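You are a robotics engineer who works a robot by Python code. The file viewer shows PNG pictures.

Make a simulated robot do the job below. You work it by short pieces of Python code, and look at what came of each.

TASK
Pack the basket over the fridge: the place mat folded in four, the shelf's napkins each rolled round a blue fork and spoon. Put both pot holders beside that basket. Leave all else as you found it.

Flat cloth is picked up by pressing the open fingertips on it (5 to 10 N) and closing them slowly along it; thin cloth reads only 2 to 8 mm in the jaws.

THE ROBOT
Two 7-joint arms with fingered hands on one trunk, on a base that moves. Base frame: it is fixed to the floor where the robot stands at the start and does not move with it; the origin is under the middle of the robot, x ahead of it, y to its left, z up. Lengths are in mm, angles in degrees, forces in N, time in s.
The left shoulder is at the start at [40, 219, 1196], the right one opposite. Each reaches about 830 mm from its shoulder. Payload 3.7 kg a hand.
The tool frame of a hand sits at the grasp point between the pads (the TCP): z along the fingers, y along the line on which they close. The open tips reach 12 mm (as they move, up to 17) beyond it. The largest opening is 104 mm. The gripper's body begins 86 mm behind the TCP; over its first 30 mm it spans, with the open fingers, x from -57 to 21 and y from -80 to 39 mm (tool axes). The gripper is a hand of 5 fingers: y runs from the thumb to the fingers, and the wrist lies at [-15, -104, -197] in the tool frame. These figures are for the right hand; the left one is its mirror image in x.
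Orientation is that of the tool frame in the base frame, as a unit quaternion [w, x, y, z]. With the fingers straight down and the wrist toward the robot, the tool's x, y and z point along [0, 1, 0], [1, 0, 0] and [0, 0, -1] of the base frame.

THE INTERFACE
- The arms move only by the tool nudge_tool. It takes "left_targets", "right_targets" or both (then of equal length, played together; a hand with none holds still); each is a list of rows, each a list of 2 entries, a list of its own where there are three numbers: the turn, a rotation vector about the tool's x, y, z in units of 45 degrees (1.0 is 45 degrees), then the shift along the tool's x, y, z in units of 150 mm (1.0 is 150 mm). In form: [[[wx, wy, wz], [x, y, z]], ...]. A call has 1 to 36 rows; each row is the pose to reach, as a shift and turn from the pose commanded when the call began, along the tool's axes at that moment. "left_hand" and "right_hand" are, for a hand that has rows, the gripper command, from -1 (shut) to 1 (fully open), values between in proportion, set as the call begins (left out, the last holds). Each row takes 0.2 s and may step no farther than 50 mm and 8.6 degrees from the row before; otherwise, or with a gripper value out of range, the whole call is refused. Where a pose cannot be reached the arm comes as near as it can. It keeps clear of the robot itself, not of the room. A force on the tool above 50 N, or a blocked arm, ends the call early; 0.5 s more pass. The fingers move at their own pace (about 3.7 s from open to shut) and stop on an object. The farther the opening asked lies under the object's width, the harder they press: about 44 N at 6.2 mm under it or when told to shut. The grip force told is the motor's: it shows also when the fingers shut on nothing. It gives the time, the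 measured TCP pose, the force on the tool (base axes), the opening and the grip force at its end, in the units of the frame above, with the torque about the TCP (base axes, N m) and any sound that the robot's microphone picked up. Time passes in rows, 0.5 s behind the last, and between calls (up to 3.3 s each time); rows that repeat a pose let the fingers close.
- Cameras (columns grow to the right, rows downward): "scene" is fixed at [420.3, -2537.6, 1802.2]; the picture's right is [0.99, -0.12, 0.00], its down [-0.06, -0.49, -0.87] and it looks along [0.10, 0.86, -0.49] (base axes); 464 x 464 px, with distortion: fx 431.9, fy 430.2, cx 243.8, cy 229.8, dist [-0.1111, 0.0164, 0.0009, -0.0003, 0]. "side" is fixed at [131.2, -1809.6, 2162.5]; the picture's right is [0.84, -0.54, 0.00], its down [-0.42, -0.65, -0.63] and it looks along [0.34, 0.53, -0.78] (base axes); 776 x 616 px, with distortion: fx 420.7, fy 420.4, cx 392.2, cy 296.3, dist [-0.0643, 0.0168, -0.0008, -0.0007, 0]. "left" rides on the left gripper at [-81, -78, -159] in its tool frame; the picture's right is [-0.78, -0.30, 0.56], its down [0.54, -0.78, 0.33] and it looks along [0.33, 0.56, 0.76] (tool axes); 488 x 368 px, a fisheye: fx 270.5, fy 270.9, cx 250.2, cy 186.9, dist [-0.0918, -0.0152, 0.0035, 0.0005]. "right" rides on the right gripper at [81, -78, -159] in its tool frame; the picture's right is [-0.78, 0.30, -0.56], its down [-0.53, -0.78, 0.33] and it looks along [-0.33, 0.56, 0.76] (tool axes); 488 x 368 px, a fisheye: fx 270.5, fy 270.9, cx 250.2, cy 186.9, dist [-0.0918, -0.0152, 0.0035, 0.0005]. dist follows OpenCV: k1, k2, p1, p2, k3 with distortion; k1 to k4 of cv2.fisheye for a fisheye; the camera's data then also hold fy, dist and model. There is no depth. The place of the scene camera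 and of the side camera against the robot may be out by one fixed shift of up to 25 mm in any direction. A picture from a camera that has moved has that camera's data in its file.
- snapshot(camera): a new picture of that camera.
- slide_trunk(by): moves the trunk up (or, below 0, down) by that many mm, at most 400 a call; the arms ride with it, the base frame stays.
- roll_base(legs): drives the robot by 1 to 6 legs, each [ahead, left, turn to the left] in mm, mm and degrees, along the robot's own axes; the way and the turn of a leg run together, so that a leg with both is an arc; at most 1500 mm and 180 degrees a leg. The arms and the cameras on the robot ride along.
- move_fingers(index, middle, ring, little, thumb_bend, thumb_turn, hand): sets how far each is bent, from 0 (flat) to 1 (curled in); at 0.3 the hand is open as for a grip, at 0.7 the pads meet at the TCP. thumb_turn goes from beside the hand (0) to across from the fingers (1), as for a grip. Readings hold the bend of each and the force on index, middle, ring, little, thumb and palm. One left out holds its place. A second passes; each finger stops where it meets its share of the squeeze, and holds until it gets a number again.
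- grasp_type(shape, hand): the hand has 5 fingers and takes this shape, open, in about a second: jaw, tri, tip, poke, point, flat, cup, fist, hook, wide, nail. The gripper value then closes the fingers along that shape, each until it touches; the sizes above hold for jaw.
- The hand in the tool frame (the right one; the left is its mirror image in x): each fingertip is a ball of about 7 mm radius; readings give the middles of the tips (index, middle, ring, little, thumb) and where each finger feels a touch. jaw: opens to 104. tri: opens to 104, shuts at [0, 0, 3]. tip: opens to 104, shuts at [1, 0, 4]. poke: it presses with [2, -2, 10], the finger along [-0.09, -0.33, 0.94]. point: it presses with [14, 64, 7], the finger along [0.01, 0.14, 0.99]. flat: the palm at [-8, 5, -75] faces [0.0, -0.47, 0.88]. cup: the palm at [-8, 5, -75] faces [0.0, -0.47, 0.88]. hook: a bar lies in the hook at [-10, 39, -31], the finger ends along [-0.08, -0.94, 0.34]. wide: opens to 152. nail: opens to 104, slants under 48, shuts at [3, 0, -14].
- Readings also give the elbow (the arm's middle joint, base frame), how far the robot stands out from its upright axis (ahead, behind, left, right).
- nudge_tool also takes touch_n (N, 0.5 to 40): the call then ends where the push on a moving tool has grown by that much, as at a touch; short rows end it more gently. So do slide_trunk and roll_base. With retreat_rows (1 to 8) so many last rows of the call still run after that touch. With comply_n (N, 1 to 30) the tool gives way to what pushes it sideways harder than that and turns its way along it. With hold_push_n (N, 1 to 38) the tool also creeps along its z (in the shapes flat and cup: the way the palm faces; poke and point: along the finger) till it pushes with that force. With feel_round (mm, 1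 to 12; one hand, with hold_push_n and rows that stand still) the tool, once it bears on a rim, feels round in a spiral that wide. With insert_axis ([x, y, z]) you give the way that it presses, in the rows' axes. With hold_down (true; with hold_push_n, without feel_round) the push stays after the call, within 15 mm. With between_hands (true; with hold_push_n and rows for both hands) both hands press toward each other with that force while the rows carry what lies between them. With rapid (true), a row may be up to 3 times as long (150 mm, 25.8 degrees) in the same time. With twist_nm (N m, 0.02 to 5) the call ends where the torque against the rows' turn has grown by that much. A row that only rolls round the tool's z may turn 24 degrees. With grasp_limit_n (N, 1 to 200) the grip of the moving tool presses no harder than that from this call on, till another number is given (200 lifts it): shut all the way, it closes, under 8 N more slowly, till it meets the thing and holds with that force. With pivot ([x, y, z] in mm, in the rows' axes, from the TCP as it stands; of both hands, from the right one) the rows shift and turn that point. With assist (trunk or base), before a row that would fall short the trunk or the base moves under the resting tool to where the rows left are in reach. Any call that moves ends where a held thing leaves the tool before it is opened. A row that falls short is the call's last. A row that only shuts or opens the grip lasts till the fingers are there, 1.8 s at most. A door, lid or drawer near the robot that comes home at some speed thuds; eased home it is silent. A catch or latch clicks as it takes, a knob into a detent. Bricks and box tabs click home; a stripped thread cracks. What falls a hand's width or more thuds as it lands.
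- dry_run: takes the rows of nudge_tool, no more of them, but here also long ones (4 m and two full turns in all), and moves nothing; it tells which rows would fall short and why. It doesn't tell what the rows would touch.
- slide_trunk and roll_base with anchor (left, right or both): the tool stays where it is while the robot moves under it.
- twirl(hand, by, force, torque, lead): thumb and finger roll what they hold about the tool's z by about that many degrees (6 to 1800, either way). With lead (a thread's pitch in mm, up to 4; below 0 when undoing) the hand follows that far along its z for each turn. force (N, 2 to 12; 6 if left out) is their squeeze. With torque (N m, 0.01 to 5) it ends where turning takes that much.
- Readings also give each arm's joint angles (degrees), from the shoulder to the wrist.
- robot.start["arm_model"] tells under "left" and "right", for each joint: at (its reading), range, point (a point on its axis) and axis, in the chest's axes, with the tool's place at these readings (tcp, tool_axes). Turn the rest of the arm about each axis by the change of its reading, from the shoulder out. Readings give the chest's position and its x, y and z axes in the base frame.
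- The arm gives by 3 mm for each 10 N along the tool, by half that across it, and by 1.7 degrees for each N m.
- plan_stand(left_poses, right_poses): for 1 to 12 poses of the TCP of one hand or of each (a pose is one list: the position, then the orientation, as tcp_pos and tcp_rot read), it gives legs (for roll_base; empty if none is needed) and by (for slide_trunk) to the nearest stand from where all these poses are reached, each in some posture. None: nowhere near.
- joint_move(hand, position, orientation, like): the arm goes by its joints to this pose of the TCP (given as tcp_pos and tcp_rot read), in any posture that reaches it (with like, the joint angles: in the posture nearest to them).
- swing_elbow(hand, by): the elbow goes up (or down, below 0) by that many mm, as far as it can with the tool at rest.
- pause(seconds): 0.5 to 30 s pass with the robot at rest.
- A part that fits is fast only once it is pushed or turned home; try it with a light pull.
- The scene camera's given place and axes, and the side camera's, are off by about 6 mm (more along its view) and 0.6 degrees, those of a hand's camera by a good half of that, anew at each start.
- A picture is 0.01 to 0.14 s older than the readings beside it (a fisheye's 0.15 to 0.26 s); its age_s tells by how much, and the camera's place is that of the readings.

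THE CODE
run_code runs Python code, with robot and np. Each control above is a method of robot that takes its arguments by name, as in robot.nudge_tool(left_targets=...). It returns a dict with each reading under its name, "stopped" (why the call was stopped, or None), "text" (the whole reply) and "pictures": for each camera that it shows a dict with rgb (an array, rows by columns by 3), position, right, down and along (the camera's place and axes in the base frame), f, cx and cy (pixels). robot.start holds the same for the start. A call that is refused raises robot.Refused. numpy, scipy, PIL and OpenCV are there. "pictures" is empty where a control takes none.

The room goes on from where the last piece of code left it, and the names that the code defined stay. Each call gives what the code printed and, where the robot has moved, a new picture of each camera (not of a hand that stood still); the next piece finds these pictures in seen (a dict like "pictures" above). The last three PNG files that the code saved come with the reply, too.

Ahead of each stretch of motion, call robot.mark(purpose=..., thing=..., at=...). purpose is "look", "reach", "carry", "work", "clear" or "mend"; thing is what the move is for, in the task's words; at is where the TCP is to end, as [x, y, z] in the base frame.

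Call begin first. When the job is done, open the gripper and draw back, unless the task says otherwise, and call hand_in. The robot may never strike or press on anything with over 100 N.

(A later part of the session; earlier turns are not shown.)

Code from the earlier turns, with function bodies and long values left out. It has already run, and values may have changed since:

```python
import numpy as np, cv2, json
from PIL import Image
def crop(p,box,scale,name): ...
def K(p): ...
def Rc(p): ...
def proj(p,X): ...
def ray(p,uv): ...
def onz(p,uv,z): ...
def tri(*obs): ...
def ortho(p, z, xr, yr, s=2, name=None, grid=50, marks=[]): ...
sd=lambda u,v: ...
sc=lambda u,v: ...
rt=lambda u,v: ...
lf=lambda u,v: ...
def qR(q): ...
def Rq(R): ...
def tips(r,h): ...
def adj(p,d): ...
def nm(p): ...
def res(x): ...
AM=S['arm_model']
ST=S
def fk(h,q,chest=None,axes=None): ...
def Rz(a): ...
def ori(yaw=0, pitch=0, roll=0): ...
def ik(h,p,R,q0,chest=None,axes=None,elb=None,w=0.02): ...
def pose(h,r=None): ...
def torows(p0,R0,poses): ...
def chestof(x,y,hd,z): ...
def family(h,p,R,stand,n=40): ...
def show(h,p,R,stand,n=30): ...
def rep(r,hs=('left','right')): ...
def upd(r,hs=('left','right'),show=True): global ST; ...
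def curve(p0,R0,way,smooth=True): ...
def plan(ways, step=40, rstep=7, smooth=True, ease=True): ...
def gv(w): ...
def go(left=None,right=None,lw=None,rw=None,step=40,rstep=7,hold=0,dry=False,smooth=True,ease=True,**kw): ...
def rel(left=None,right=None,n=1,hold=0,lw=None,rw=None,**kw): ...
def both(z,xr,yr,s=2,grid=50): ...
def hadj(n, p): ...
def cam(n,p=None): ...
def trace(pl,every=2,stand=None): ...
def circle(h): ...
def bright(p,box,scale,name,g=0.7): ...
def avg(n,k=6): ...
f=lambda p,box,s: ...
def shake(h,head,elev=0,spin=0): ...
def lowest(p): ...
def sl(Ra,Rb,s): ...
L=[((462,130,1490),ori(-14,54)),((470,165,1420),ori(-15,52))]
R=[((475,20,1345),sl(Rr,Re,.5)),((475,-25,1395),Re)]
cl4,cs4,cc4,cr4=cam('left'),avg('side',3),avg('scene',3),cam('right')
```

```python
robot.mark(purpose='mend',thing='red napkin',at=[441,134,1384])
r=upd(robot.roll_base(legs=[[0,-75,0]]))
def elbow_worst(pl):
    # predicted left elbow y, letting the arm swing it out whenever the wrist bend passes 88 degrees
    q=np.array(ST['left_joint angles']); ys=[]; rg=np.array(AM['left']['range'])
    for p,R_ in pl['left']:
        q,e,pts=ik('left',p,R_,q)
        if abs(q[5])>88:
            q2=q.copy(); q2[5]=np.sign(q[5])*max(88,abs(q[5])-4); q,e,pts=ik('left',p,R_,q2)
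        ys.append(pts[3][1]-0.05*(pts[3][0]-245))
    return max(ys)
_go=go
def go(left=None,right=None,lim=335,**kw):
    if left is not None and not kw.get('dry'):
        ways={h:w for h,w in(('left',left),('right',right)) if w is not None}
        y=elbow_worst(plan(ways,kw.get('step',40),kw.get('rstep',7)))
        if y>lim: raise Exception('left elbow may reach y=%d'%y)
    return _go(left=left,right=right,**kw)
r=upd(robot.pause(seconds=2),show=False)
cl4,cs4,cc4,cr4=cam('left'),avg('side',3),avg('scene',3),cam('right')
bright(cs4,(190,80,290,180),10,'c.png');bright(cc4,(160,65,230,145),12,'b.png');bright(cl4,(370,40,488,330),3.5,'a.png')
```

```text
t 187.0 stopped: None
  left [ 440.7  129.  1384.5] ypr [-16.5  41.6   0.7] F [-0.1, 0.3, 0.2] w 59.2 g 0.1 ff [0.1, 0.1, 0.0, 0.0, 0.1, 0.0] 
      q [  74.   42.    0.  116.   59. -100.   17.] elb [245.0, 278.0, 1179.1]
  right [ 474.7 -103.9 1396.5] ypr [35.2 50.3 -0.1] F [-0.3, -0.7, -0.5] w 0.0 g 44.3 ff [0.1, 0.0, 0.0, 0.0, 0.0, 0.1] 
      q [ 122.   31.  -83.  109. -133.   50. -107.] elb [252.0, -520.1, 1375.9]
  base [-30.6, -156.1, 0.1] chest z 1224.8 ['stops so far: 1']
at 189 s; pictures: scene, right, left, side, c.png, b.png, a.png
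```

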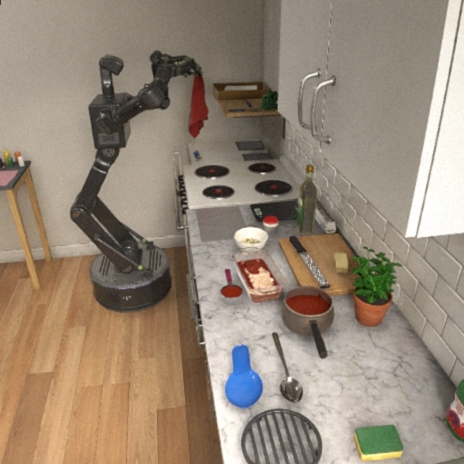

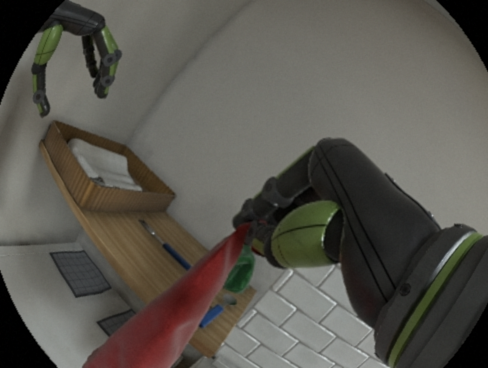

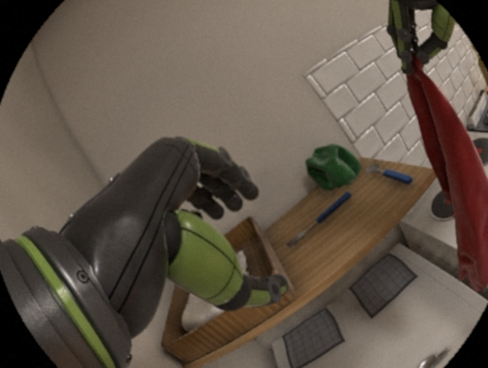

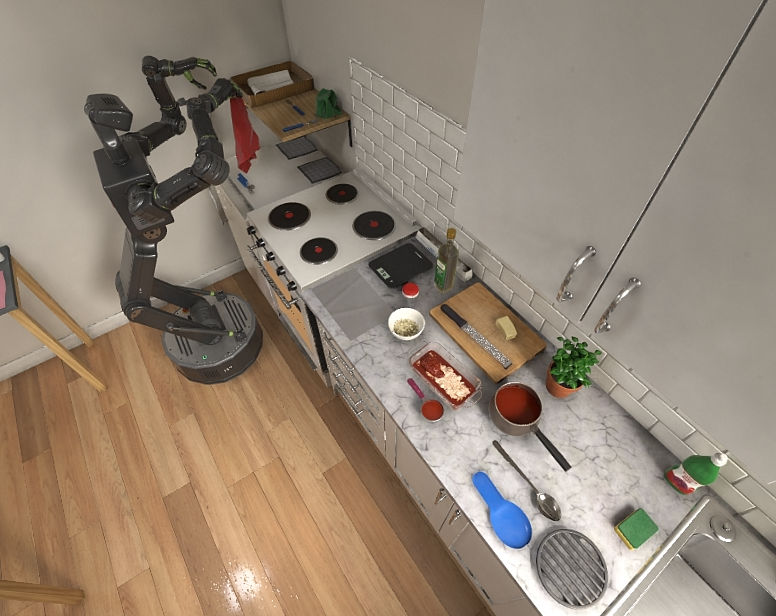

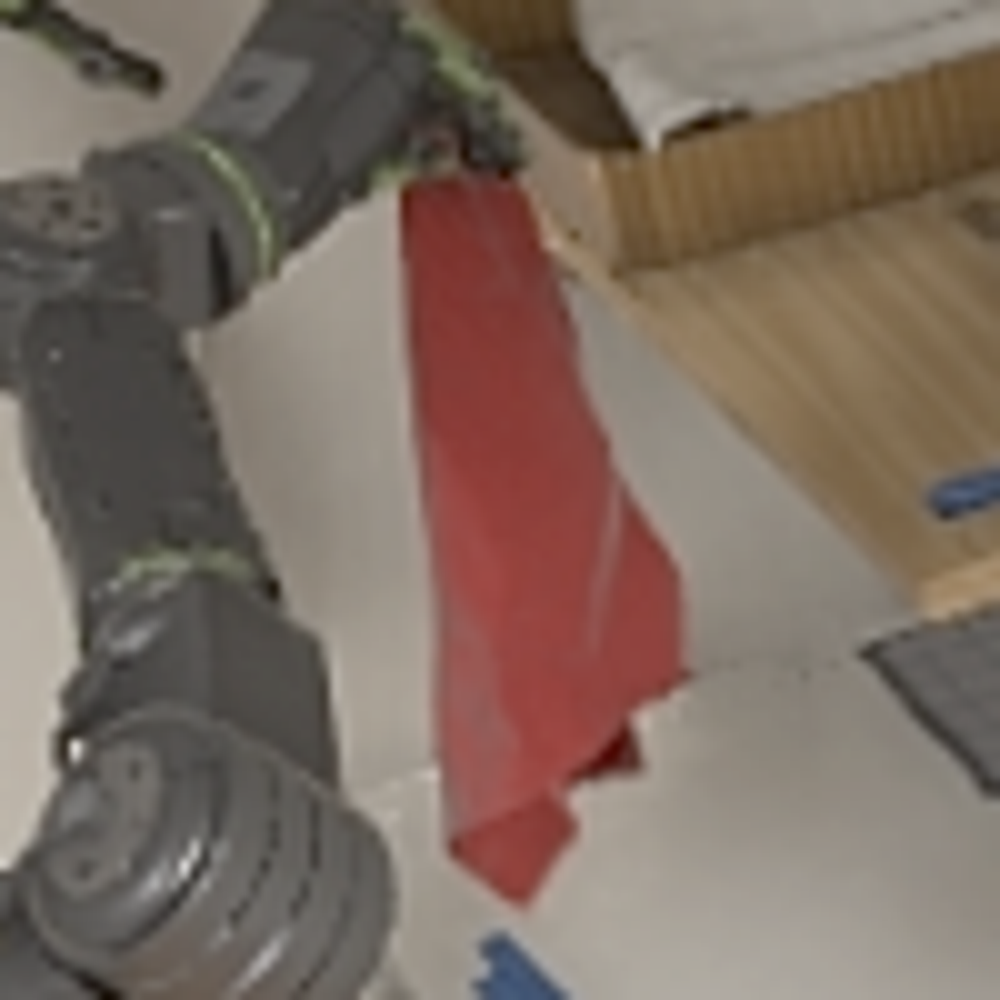

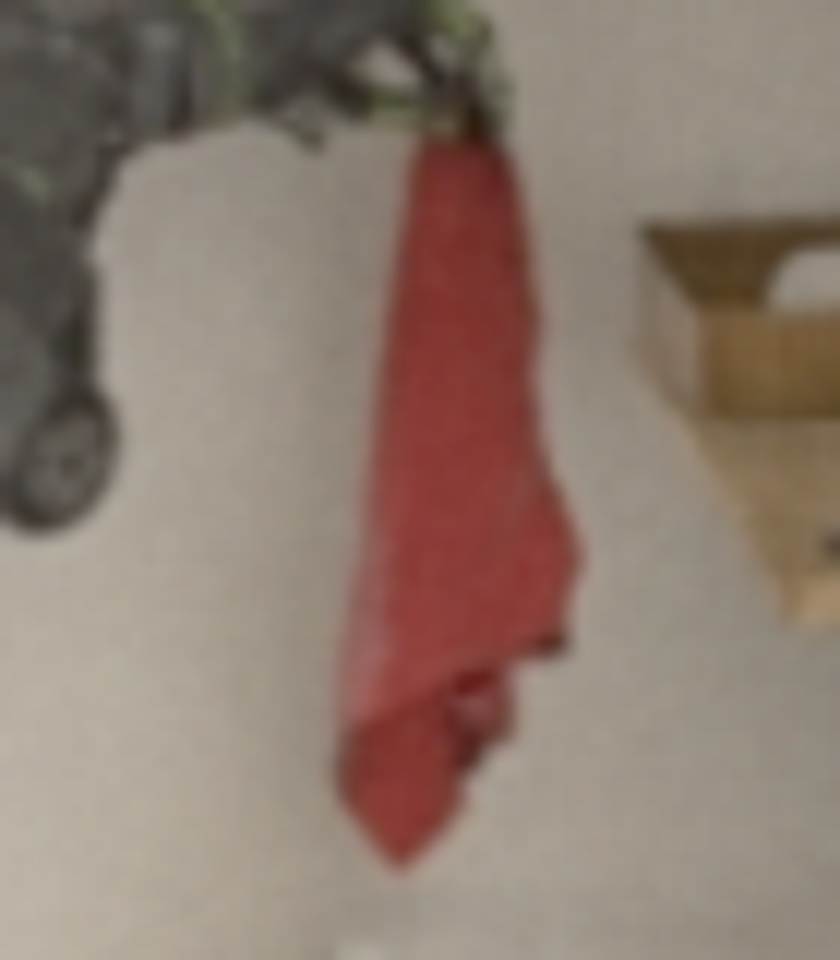

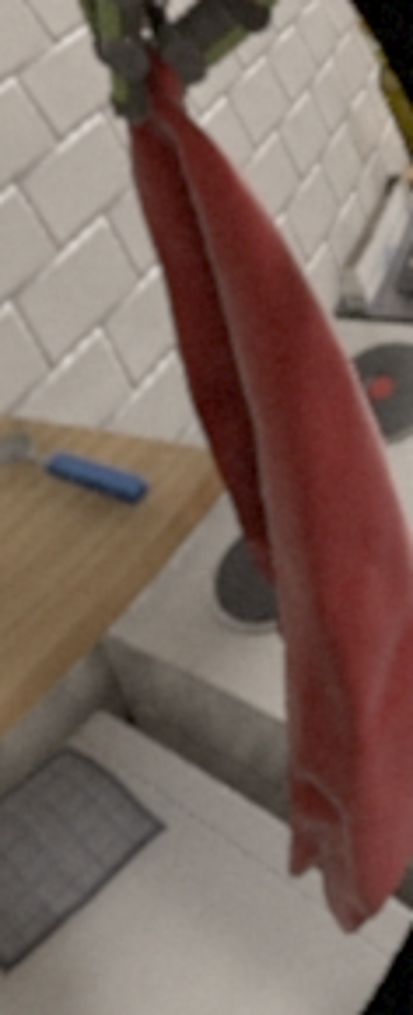

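```python
A=f(cl4,(370,40),3.5);B=f(cs4,(190,80),10);Cc=f(cc4,(160,65),12)
print('A',tri(B(693,675),Cc(570,650)),tri(B(693,675),Cc(570,650),A(283,635)))
print('A up',tri(B(682,580),Cc(585,560)))
print('B',tri(B(640,770),Cc(510,735)),tri(B(640,770),A(295,875)),tri(B(640,770),A(297,775)))
print('low',tri(B(525,905),Cc(400,875)),tri(B(525,905),Cc(400,875),A(352,930)))
print('k',tri(B(577,825),Cc(462,805)),tri(B(577,825),A(295,875)),tri(B(450,850),Cc(338,770)))
```

```text
A (array([ 522.5,  -98.6, 1146.9]), [1.8, 1.8]) (array([ 525.4,  -95. , 1147.6]), [1.7, 5.0, 6.4])
A up (array([ 530.6,  -91.8, 1187.8]), [0.9, 0.9])
B (array([ 492.5,  -83.5, 1102.1]), [1.4, 1.4]) (array([ 491.4,  -37.1, 1067.1]), [14.2, 14.2]) (array([ 500.3,  -65.4, 1093.8]), [3.3, 3.3])
low (array([ 437.3,  -19.2, 1014.9]), [1.8, 1.8]) (array([ 434.3,  -46.9, 1027.3]), [5.2, 4.7, 1.9])
k (array([ 469.2,  -29.7, 1052.5]), [1.5, 1.5]) (array([ 473. ,  -37.9, 1061. ]), [4.9, 4.9]) (array([ 407.5,  -60.1, 1080.4]), [0.8, 0.8])
at 189 s; pictures: none, as the robot has not moved
```

```python
pl_,Rl_=pose('left'); Re=shake('left',-70,0)
L=[((470,140,1290),sl(Rl_,Re,.5)),((465,115,1185),Re)]
R=[((460,-75,1415),ori(42,50)),((445,-45,1430),ori(50,50))]
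pl=go(left=L,right=R,dry=True,step=22); trace(pl,3); print(elbow_worst(pl))
```

```text
14 rows: every row is in reach
l [ 444.  135. 1377.] [ 71.  42.   2. 116.  59. -99.  19.] 0.0 E [ 245.  277. 1169.] W [ 249.  212. 1455.]
l [ 462.  139. 1335.] [ 59.  37.  12. 114.  61. -95.  28.] 0.0 E [ 240.  259. 1112.] W [ 277.  245. 1403.]
l [ 470.  140. 1290.] [ 48.  30.  23. 114.  62. -93.  36.] 0.0 E [ 229.  228. 1056.] W [ 294.  269. 1339.]
l [ 470.  134. 1243.] [ 38.  20.  31. 116.  65. -91.  44.] 0.0 E [ 208.  184. 1003.] W [ 300.  278. 1265.]
l [ 466.  118. 1193.] [ 29.   9.  37. 117.  67. -87.  51.] 0.0 E [178. 125. 959.] W [ 300.  268. 1184.]
l [ 465.  115. 1185.] [ 27.   7.  38. 117.  67. -87.  51.] 0.0 E [172. 114. 953.] W [ 299.  265. 1170.]
r [ 474.  -97. 1398.] [ 122.   31.  -84.  109. -132.   49. -108.] 0.0 E [ 254. -517. 1376.] W [ 305. -237. 1444.]
r [ 467.  -87. 1407.] [ 122.   30.  -83.  107. -129.   46. -111.] 0.0 E [ 254. -514. 1379.] W [ 306. -235. 1453.]
r [ 460.  -75. 1415.] [ 123.   29.  -82.  105. -126.   43. -113.] 0.0 E [ 254. -510. 1383.] W [ 308. -232. 1462.]
r [ 453.  -62. 1422.] [ 123.   28.  -82.  103. -122.   40. -117.] 0.0 E [ 255. -504. 1386.] W [ 311. -229. 1469.]
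r [ 446.  -48. 1429.] [ 123.   27.  -82.  101. -118.   36. -121.] 0.0 E [ 257. -497. 1389.] W [ 315. -223. 1476.]
r [ 445.  -45. 1430.] [ 123.   26.  -82.  101. -117.   36. -121.] 0.0 E [ 257. -496. 1389.] W [ 316. -222. 1477.]
282.8505041138335
at 192 s; pictures: scene, side
```

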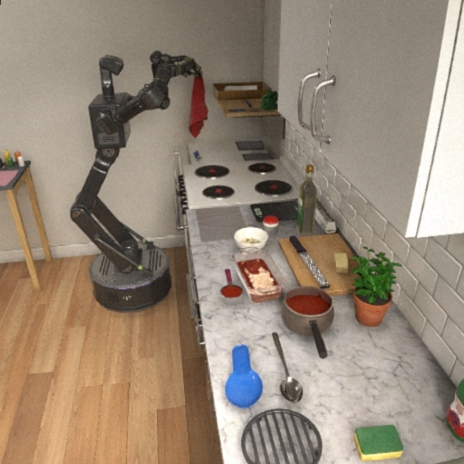

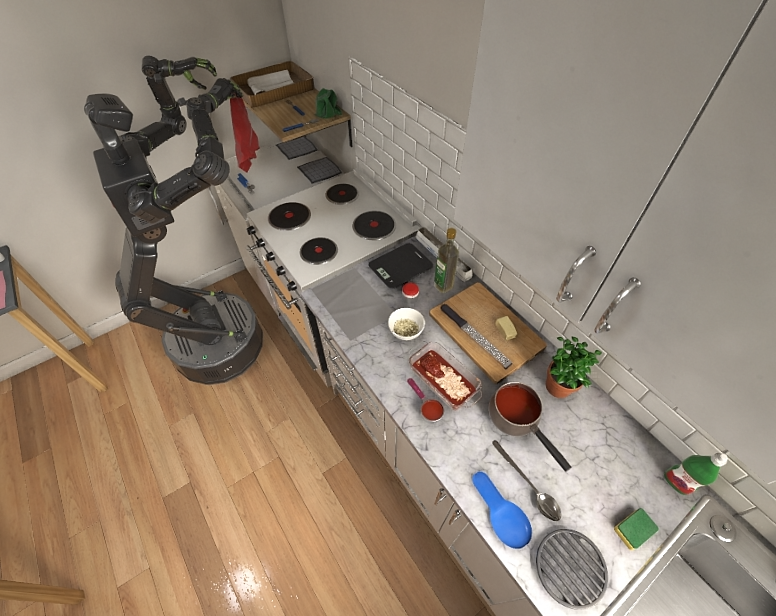

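```python
print(ST['time_s'], ST['left_tcp_pos'], ST['right_tcp_pos'])
robot.mark(purpose='reach',thing='red napkin',at=[465,115,1185])
r=go(left=L,right=R,step=22,lw=50)
r=upd(robot.pause(seconds=2),show=False)
cl4,cs4,cc4=cam('left'),avg('side',3),avg('scene',3)
bright(cs4,(180,65,280,165),10,'c.png');bright(cc4,(155,58,225,138),12,'b.png');bright(cl4,(200,60,488,368),3.2,'a.png')
```

```text
189.0 [440.7, 134.2, 1383.7] [474.8, -99.1, 1396.3]
t 195.0 stopped: None
  left [ 464.5  114.9 1184.2] ypr [ 20.   -0.  -90.1] F [0.0, 0.7, 0.4] w 49.6 g 0.0 ff [0.0, 0.1, 0.0, 0.1, 0.0, 0.0] 
      q [ 23.  11.  34. 118.  70. -81.  54.] elb [151.0, 137.9, 949.0]
  right [ 445.   -45.6 1430.2] ypr [50.  50.1  0.3] F [0.1, -0.2, -0.6] w 0.0 g 43.9 ff [0.0, 0.0, 0.1, 0.0, 0.0, 0.0] 
      q [ 123.   26.  -81.  101. -117.   36. -122.] elb [257.0, -498.0, 1388.0]
  base [-30.5, -155.7, 0.2] chest z 1225.0 ["left joints allow a turn about the tool's z of: [200.0, -160.0]", "right joints allow a turn about the tool's z of: [160.0, -10.0]", 'stops so far: 1']
at 197 s; pictures: scene, right, left, side, c.png, b.png, a.png
```

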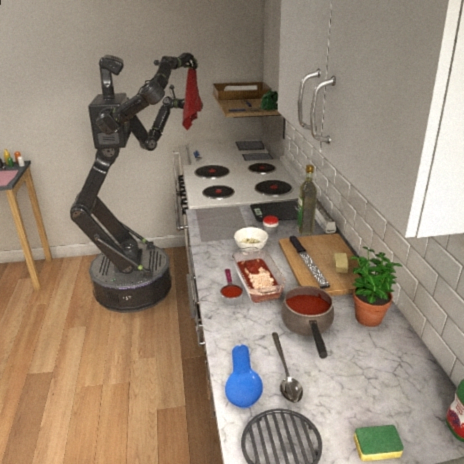

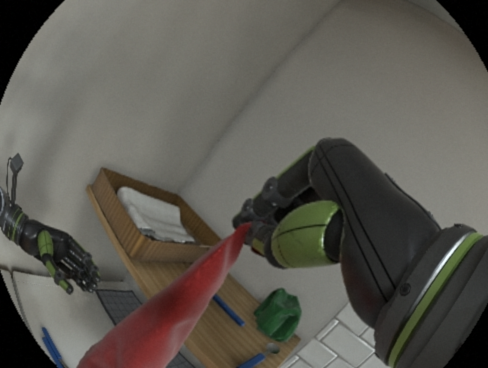

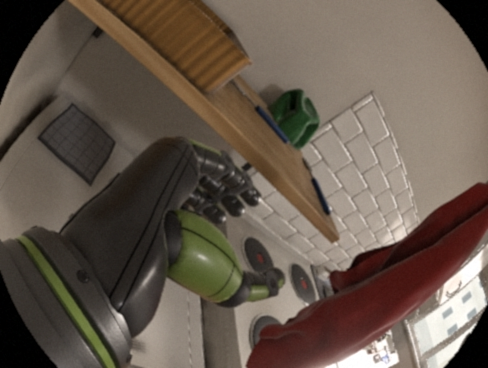

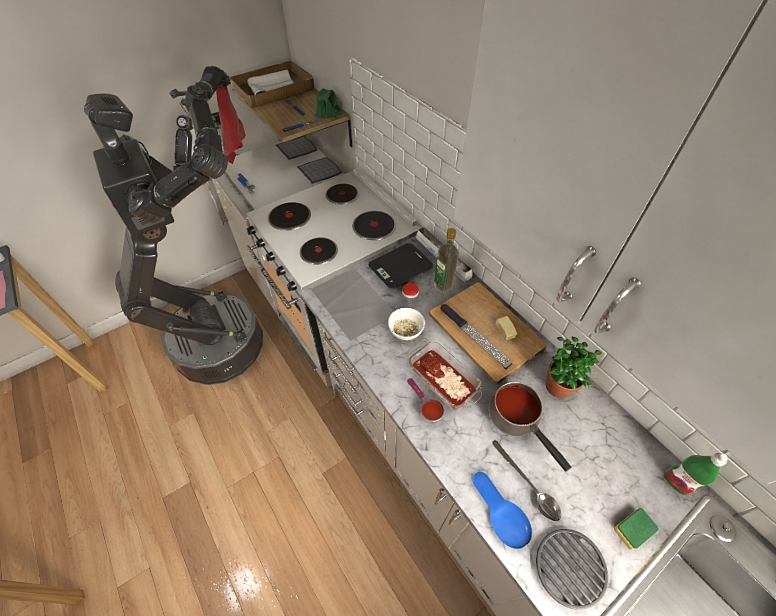

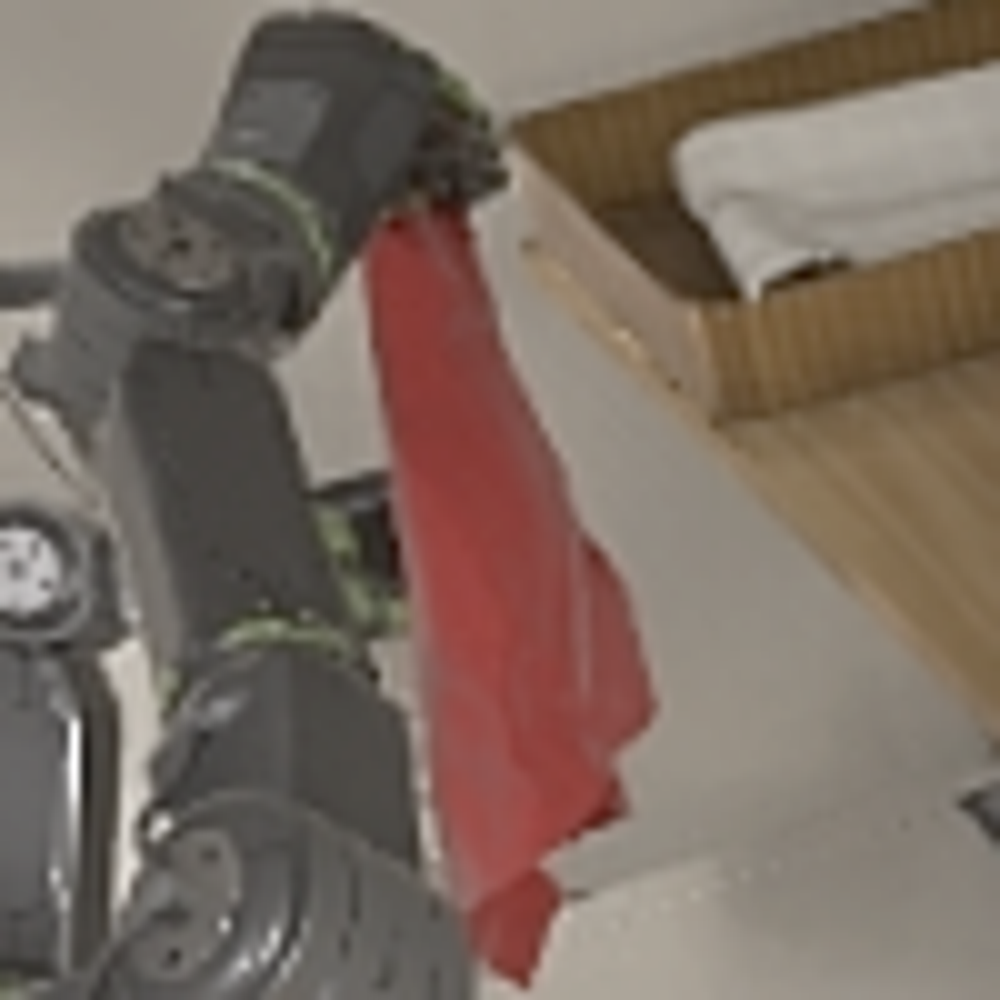

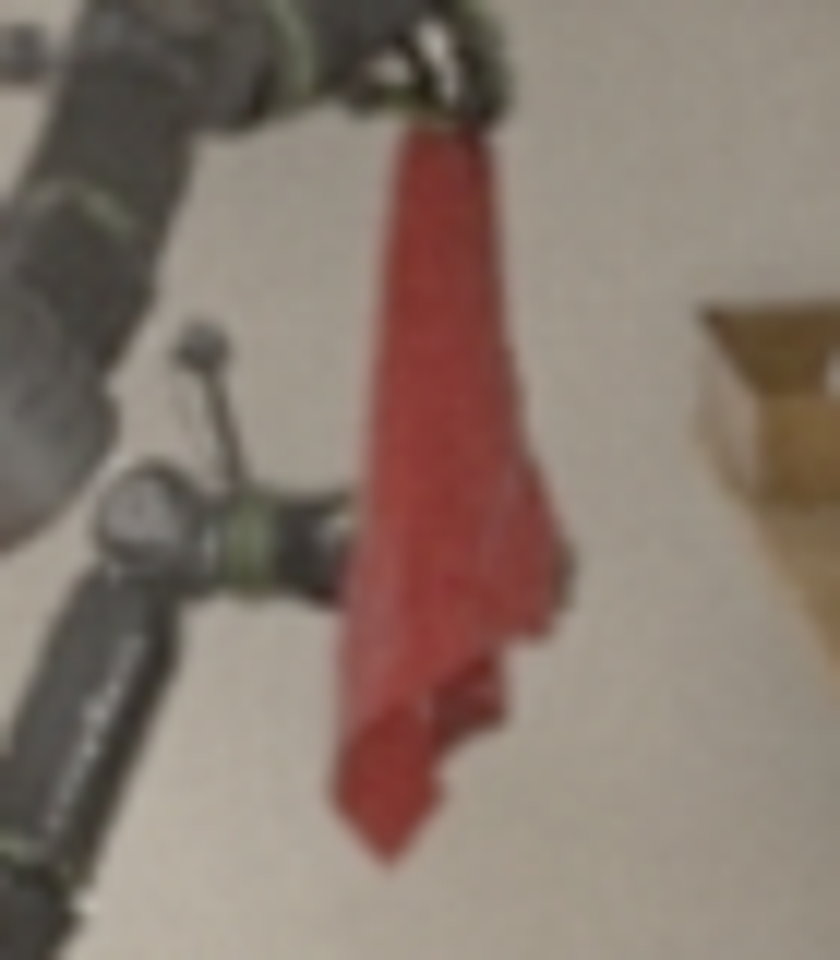

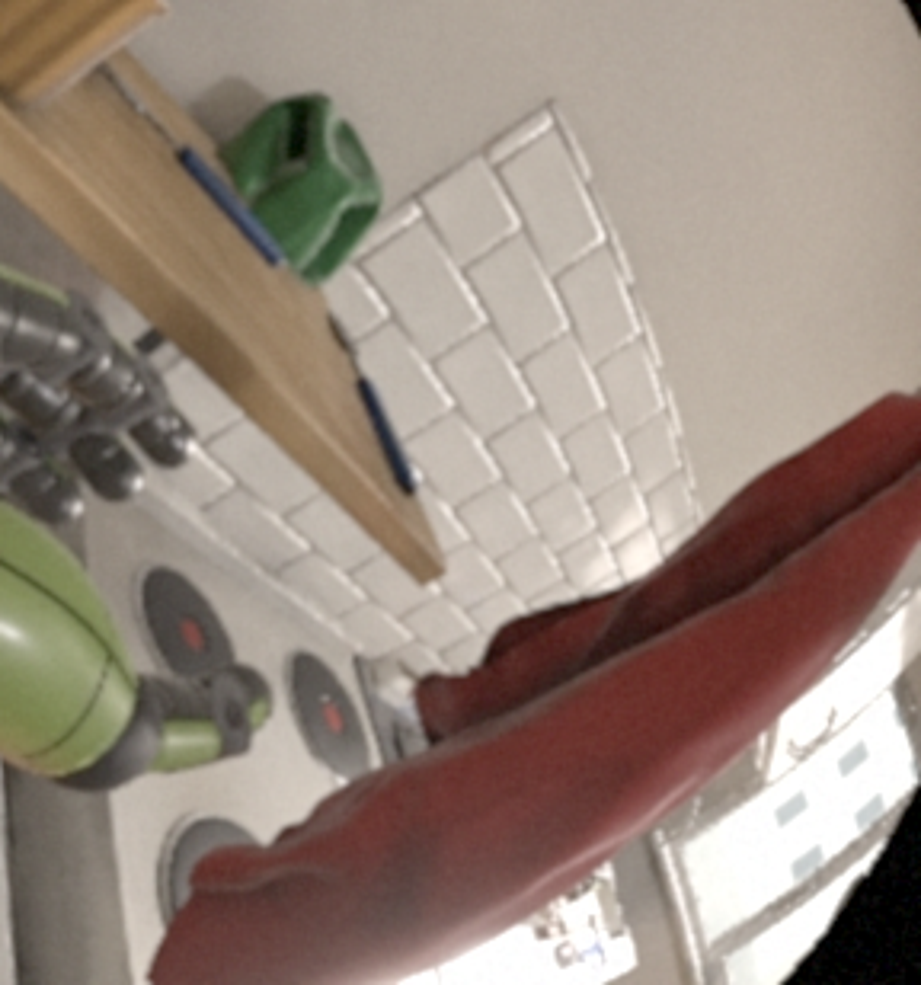

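```python
A=f(cl4,(200,60),3.2);B=f(cs4,(180,65),10);Cc=f(cc4,(155,58),12)
print('A',tri(A(418,683),B(655,710),Cc(555,632)),tri(A(418,683),B(655,710)),tri(A(418,683),Cc(555,632)))
print('A up',tri(A(505,627),B(635,610),Cc(575,570)))
print('A up2',tri(A(630,590),B(585,530),Cc(530,455)))
print('A low edge',tri(A(432,742),B(615,755),Cc(505,640)))
print('B?',tri(A(330,805),B(625,812),Cc(505,720)),tri(A(280,840),B(625,812),Cc(505,720)))
print('k',tri(A(200,858),B(562,900),Cc(442,800)),'low',tri(A(150,975),B(527,990),Cc(390,868)))
# visual hull of the napkin from the three cameras, in horizontal slices
def redmask(p):
    im=p['rgb'].astype(float); return ((im[...,0]>1.35*im[...,1])&(im[...,0]>1.3*im[...,2])&(im[...,2]>0.72*im[...,1])).astype(np.uint8)
def hull(cams,zs,xr,yr,name,mask=redmask,s=2):
    out=[]
    for z in zs:
        xs=np.arange(xr[1],xr[0],-1/s); ys=np.arange(yr[1],yr[0],-1/s); Y,X=np.meshgrid(ys,xs); im=np.zeros(X.shape+(3,),np.uint8)
        for k,p in enumerate(cams):
            uv=proj(p,np.c_[X.ravel(),Y.ravel(),np.full(X.size,z)])
            im[...,k]=cv2.remap(mask(p)*200,uv[:,0].reshape(X.shape).astype(np.float32),uv[:,1].reshape(X.shape).astype(np.float32),cv2.INTER_LINEAR)
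        for x in range(int(np.ceil(xr[0]/20)*20),xr[1],20): cv2.line(im,(0,int((xr[1]-x)*s)),(8,int((xr[1]-x)*s)),(255,255,255),1); cv2.putText(im,str(x),(9,int((xr[1]-x)*s)+4),0,.35,(255,255,255),1)
        for y in range(int(np.ceil(yr[0]/20)*20),yr[1],20): cv2.putText(im,str(y),(int((yr[1]-y)*s)-8,im.shape[0]-4),0,.35,(255,255,255),1)
        cv2.putText(im,'z=%d'%z,(60,14),0,.5,(255,255,255),1); out.append(im)
    rows=[np.hstack(out[i:i+3]) for i in range(0,len(out),3)]; Image.fromarray(np.vstack(rows)).save(name)
hull([cl4,cs4,cc4],[1240,1220,1200,1185,1170,1150],(360,540),(-110,70),'a.png')
```

```text
A (array([ 492.3,  -36.6, 1184.3]), [4.9, 0.6, 4.3]) (array([ 493.8,  -36.8, 1186. ]), [2.7, 2.7]) (array([ 492.3,  -36.1, 1184.6]), [4.6, 4.6])
A up (array([ 498.2,  -34.5, 1221.5]), [5.0, 6.8, 11.1])
A up2 (array([ 482.8,  -38.6, 1270.9]), [3.8, 0.7, 4.2])
A low edge (array([ 468.8,  -47.5, 1180.2]), [6.6, 4.6, 3.9])
B? (array([ 464.8,  -38.3, 1140.9]), [0.6, 2.7, 2.2]) (array([ 461.6,  -23.2, 1131.5]), [11.9, 8.5, 4.2])
k (array([ 437.8,   -8.2, 1096. ]), [11.9, 4.3, 7.6]) low (array([ 405.8,  -19.1, 1063.1]), [3.1, 0.8, 2.3])
at 197 s; pictures: a.png
```

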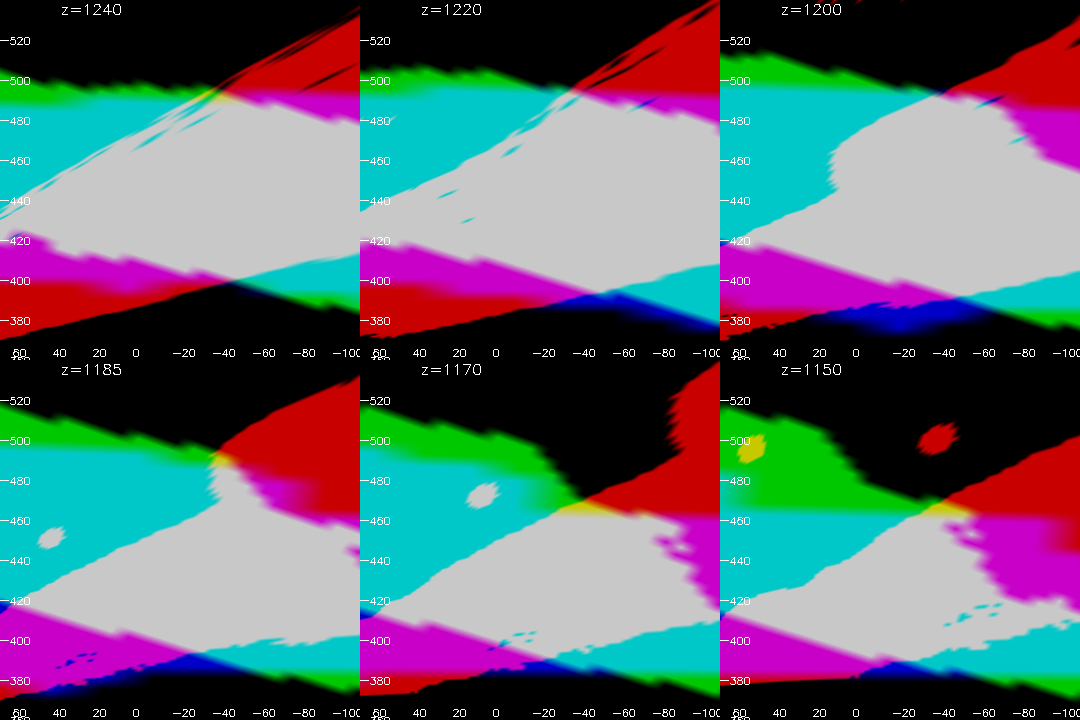

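```python
Re=shake('left',-105,0)
L=[((470,85,1188),shake('left',-88,0)),((470,48,1192),Re)]
R=[((438,-52,1428),ori(74,50)),((430,-60,1425),ori(98,50))]
pl=go(left=L,right=R,dry=True,step=22,rstep=4); trace(pl,4)
robot.mark(purpose='reach',thing='red napkin',at=[452,-30,1192])
r=go(left=L,right=R,step=22,rstep=4,lw=36)
r=upd(robot.pause(seconds=2),show=False)
cl4,cs4,cc4=cam('left'),avg('side',3),avg('scene',3)
bright(cs4,(180,65,280,165),10,'c.png');bright(cc4,(155,58,225,138),12,'b.png');bright(cl4,(200,60,488,368),3.2,'a.png')
```

```text
13 rows: every row is in reach
l [ 465.  112. 1185.] [ 24.  12.  34. 116.  72. -81.  53.] 0.0 E [155. 141. 951.] W [ 304.  266. 1170.]
l [ 470.   93. 1187.] [ 29.  14.  31. 107.  80. -86.  49.] 0.0 E [177. 151. 966.] W [ 344.  277. 1172.]
l [ 470.   70. 1190.] [ 34.  15.  27.  99.  86. -92.  45.] 0.0 E [199. 154. 982.] W [ 384.  276. 1175.]
l [ 470.   48. 1192.] [ 38.  14.  23.  91.  90. -96.  42.] 0.0 E [218. 151. 997.] W [ 420.  266. 1177.]
r [ 444.  -46. 1430.] [ 123.   27.  -82.  100. -114.   33. -125.] 0.0 E [ 258. -499. 1385.] W [ 322. -228. 1476.]
r [ 440.  -50. 1429.] [ 111.   27.  -71.   92.  -79.   30. -170.] 0.0 E [ 283. -501. 1337.] W [ 372. -258. 1475.]
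r [ 435.  -55. 1427.] [  93.   19.  -46.   94.  -90.   47. -170.] 38.3 E [ 317. -464. 1257.] W [ 375. -266. 1465.]
r [ 430.  -60. 1425.] [  87.   14.  -35.   94.  -90.   55. -170.] 72.6 E [ 325. -438. 1225.] W [ 380. -274. 1462.]
t 205.5 stopped: None
  left [ 471.4   46.8 1191.3] ypr [-14.9  -0.  -90.1] F [-0.1, 0.9, 0.3] w 36.3 g 0.0 ff [0.0, 0.0, 0.0, 0.0, 0.0, 0.0] 
      q [ 38.  15.  22.  92.  91. -95.  42.] elb [216.1, 153.8, 996.0]
  right [ 431.6  -62.  1425. ] ypr [97.4 49.8  0.3] F [-0.3, 0.0, -0.6] w 0.0 g 43.9 ff [0.0, 0.1, 0.0, 0.0, 0.1, 0.0] 
      q [ 138.   15. -128.   67. -135.  -61.  -86.] elb [230.0, -442.1, 1448.1]
  base [-30.5, -155.7, 0.2] chest z 1224.7 ["left joints allow a turn about the tool's z of: [100.0, -110.0]", "right joints allow a turn about the tool's z of: [90.0, -40.0]", 'stops so far: 1']
at 208 s; pictures: scene, right, left, side, c.png, b.png, a.png
```

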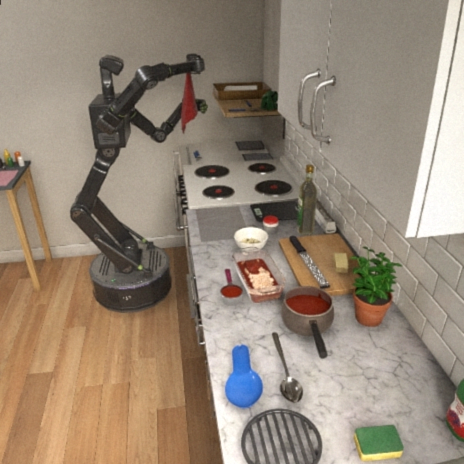

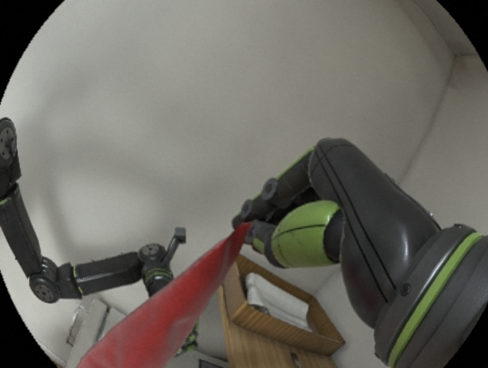

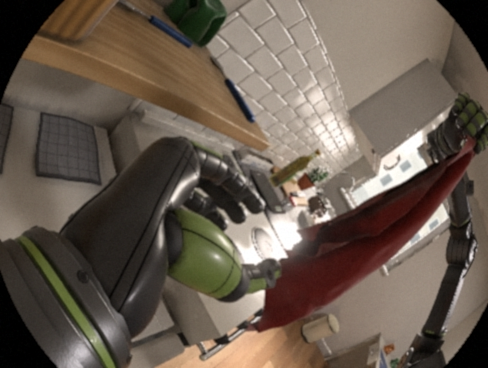

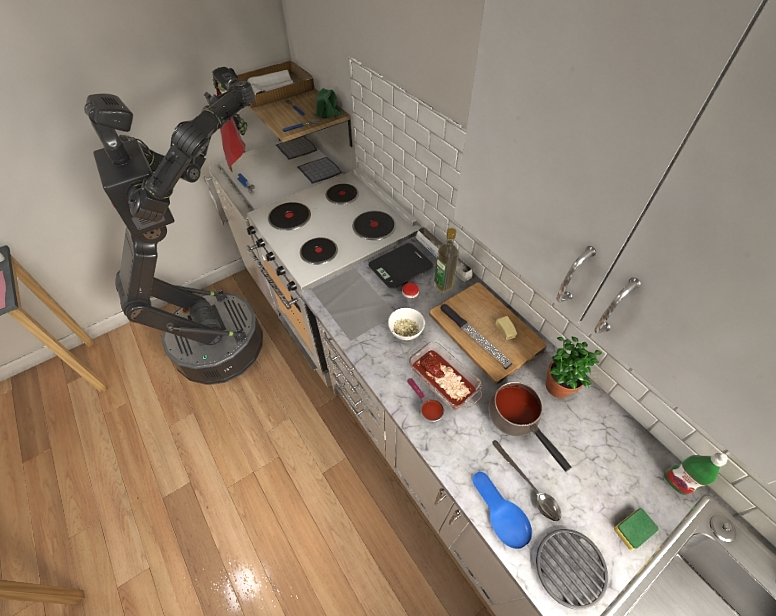

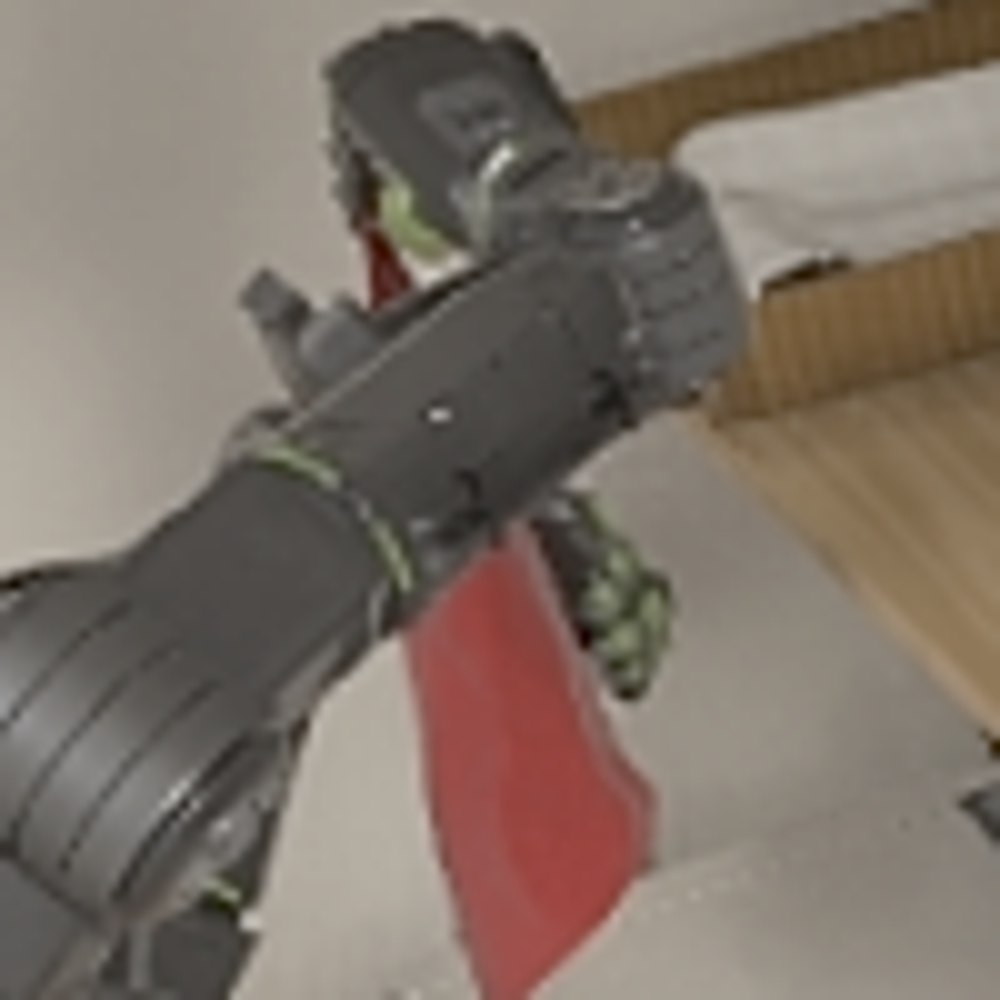

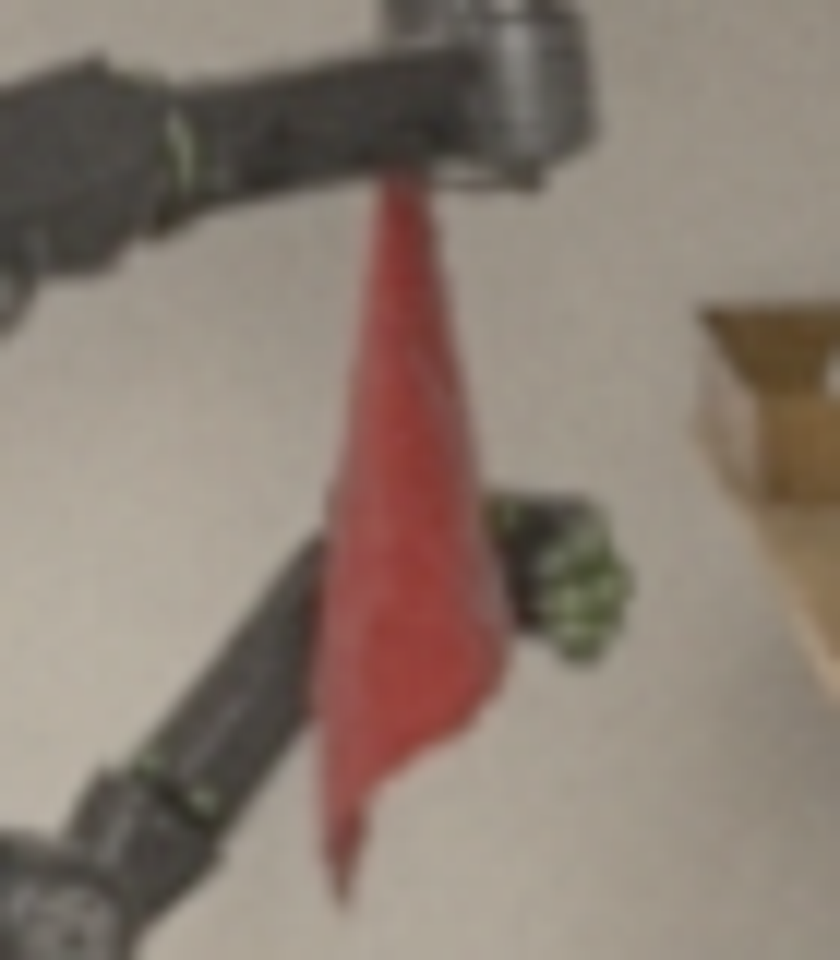

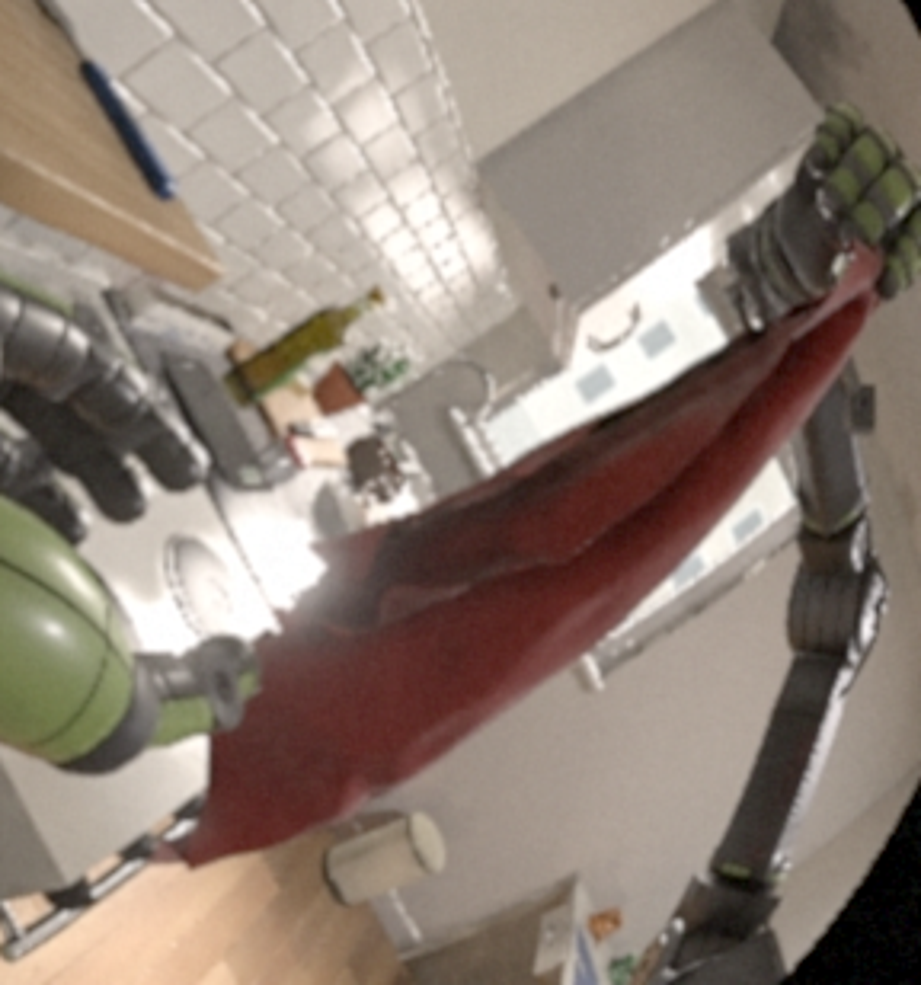

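```python
A0=A
A=f(cl4,(200,60),3.2);B=f(cs4,(180,65),10);Cc=f(cc4,(155,58),12)
pr0=np.array([445,-45.6,1430.2]); pr1=pose('right')[0]; Rr=Rz(47.4)
mv=lambda X:Rr@(np.array(X)-pr0)+pr1
for nm_,X in [('A',[493,-36.7,1185]),('Aup',[498,-34.5,1221]),('Aedge',[469,-47.5,1180]),('B',[465,-38,1141]),('low',[406,-19,1063])]:
    X=mv(X); print(nm_,X,(proj(cl4,X)[0]-[200,60])*3.2,(proj(cs4,X)[0]-[180,65])*10,(proj(cc4,X)[0]-[155,58])*12)
print(tri(A(315,547),Cc(512,635)),tri(A(315,547),B(655,800)),tri(A(315,547),B(620,760)))
cl5=avg('left',4); bright(cl5,(255,190,375,290),8,'a.png',0.6)
```

```text
A [ 457.3  -20.4 1179.8] [260.6 611.5] [564.9 720.4] [482.1 623.6]
Aup [ 459.1  -15.3 1215.8] [356.  548.9] [542.7 638.5] [482.  547.3]
Aedge [ 449.   -45.4 1174.8] [286.2 633. ] [568.5 761.6] [466.7 647. ]
B [ 439.3  -41.9 1135.8] [199.1 708. ] [568.5 844.1] [450.4 725.4]
low [ 385.4  -72.5 1057.8] [134.7 870.8] [ 522.4 1066.4] [348.4 903.9]
(array([ 470.4,  -69.8, 1189.2]), [2.6, 2.6]) (array([ 472.6,  -98.6, 1180.2]), [4.2, 4.2]) (array([ 468.7,  -71.8, 1187.6]), [4.7, 4.7])
at 208 s; pictures: a.png
```

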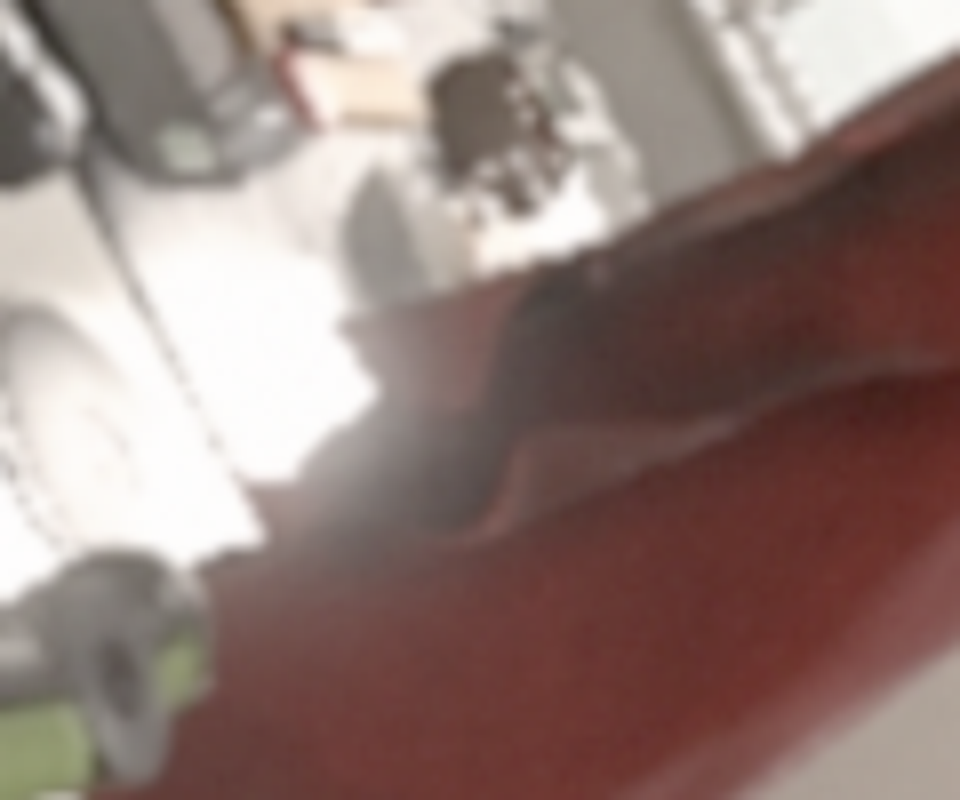

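```python
A8=f(cl5,(255,190),8)
def nearest(p,uv,X):
    r_=ray(p,uv)[0]; return p['position']+r_*((np.array(X)-p['position'])@r_)
Xa=nearest(*A8(247,483),mv([493,-36.7,1185])); Xu=nearest(*A8(500,330),mv([498,-34.5,1221])); print(Xa,Xu)
tg=Xa+[0,0,13]+11*np.array([-.32,-.95,0])+4*np.array([.95,-.32,0]); print(tg)
r=go(left=[(tg,Re)],step=12)
cl5=avg('left',4); bright(cl5,(210,160,370,320),6,'a.png',0.6); bright(cam('right'),(60,220,260,368),5,'b.png')
```

```text
[ 456.6  -21.8 1183.5] [ 457.1  -16.5 1220.6]
[ 456.9  -33.6 1196.5]
t 210.2 stopped: None
  left [ 456.   -33.5 1196.9] ypr [-15.3   0.3 -89.8] F [0.2, 0.5, 0.5] w 36.3 g 0.0 ff [0.0, 0.0, 0.0, 0.0, 0.1, 0.1] 
      q [ 33.  13.  11. 103.  89. -83.  48.] elb [199.1, 139.1, 977.9]
  base [-30.5, -155.7, 0.2] chest z 1224.9 ["left joints allow a turn about the tool's z of: [120.0, -130.0]", 'stops so far: 1']
at 210 s; pictures: scene, left, side, a.png, b.png
```

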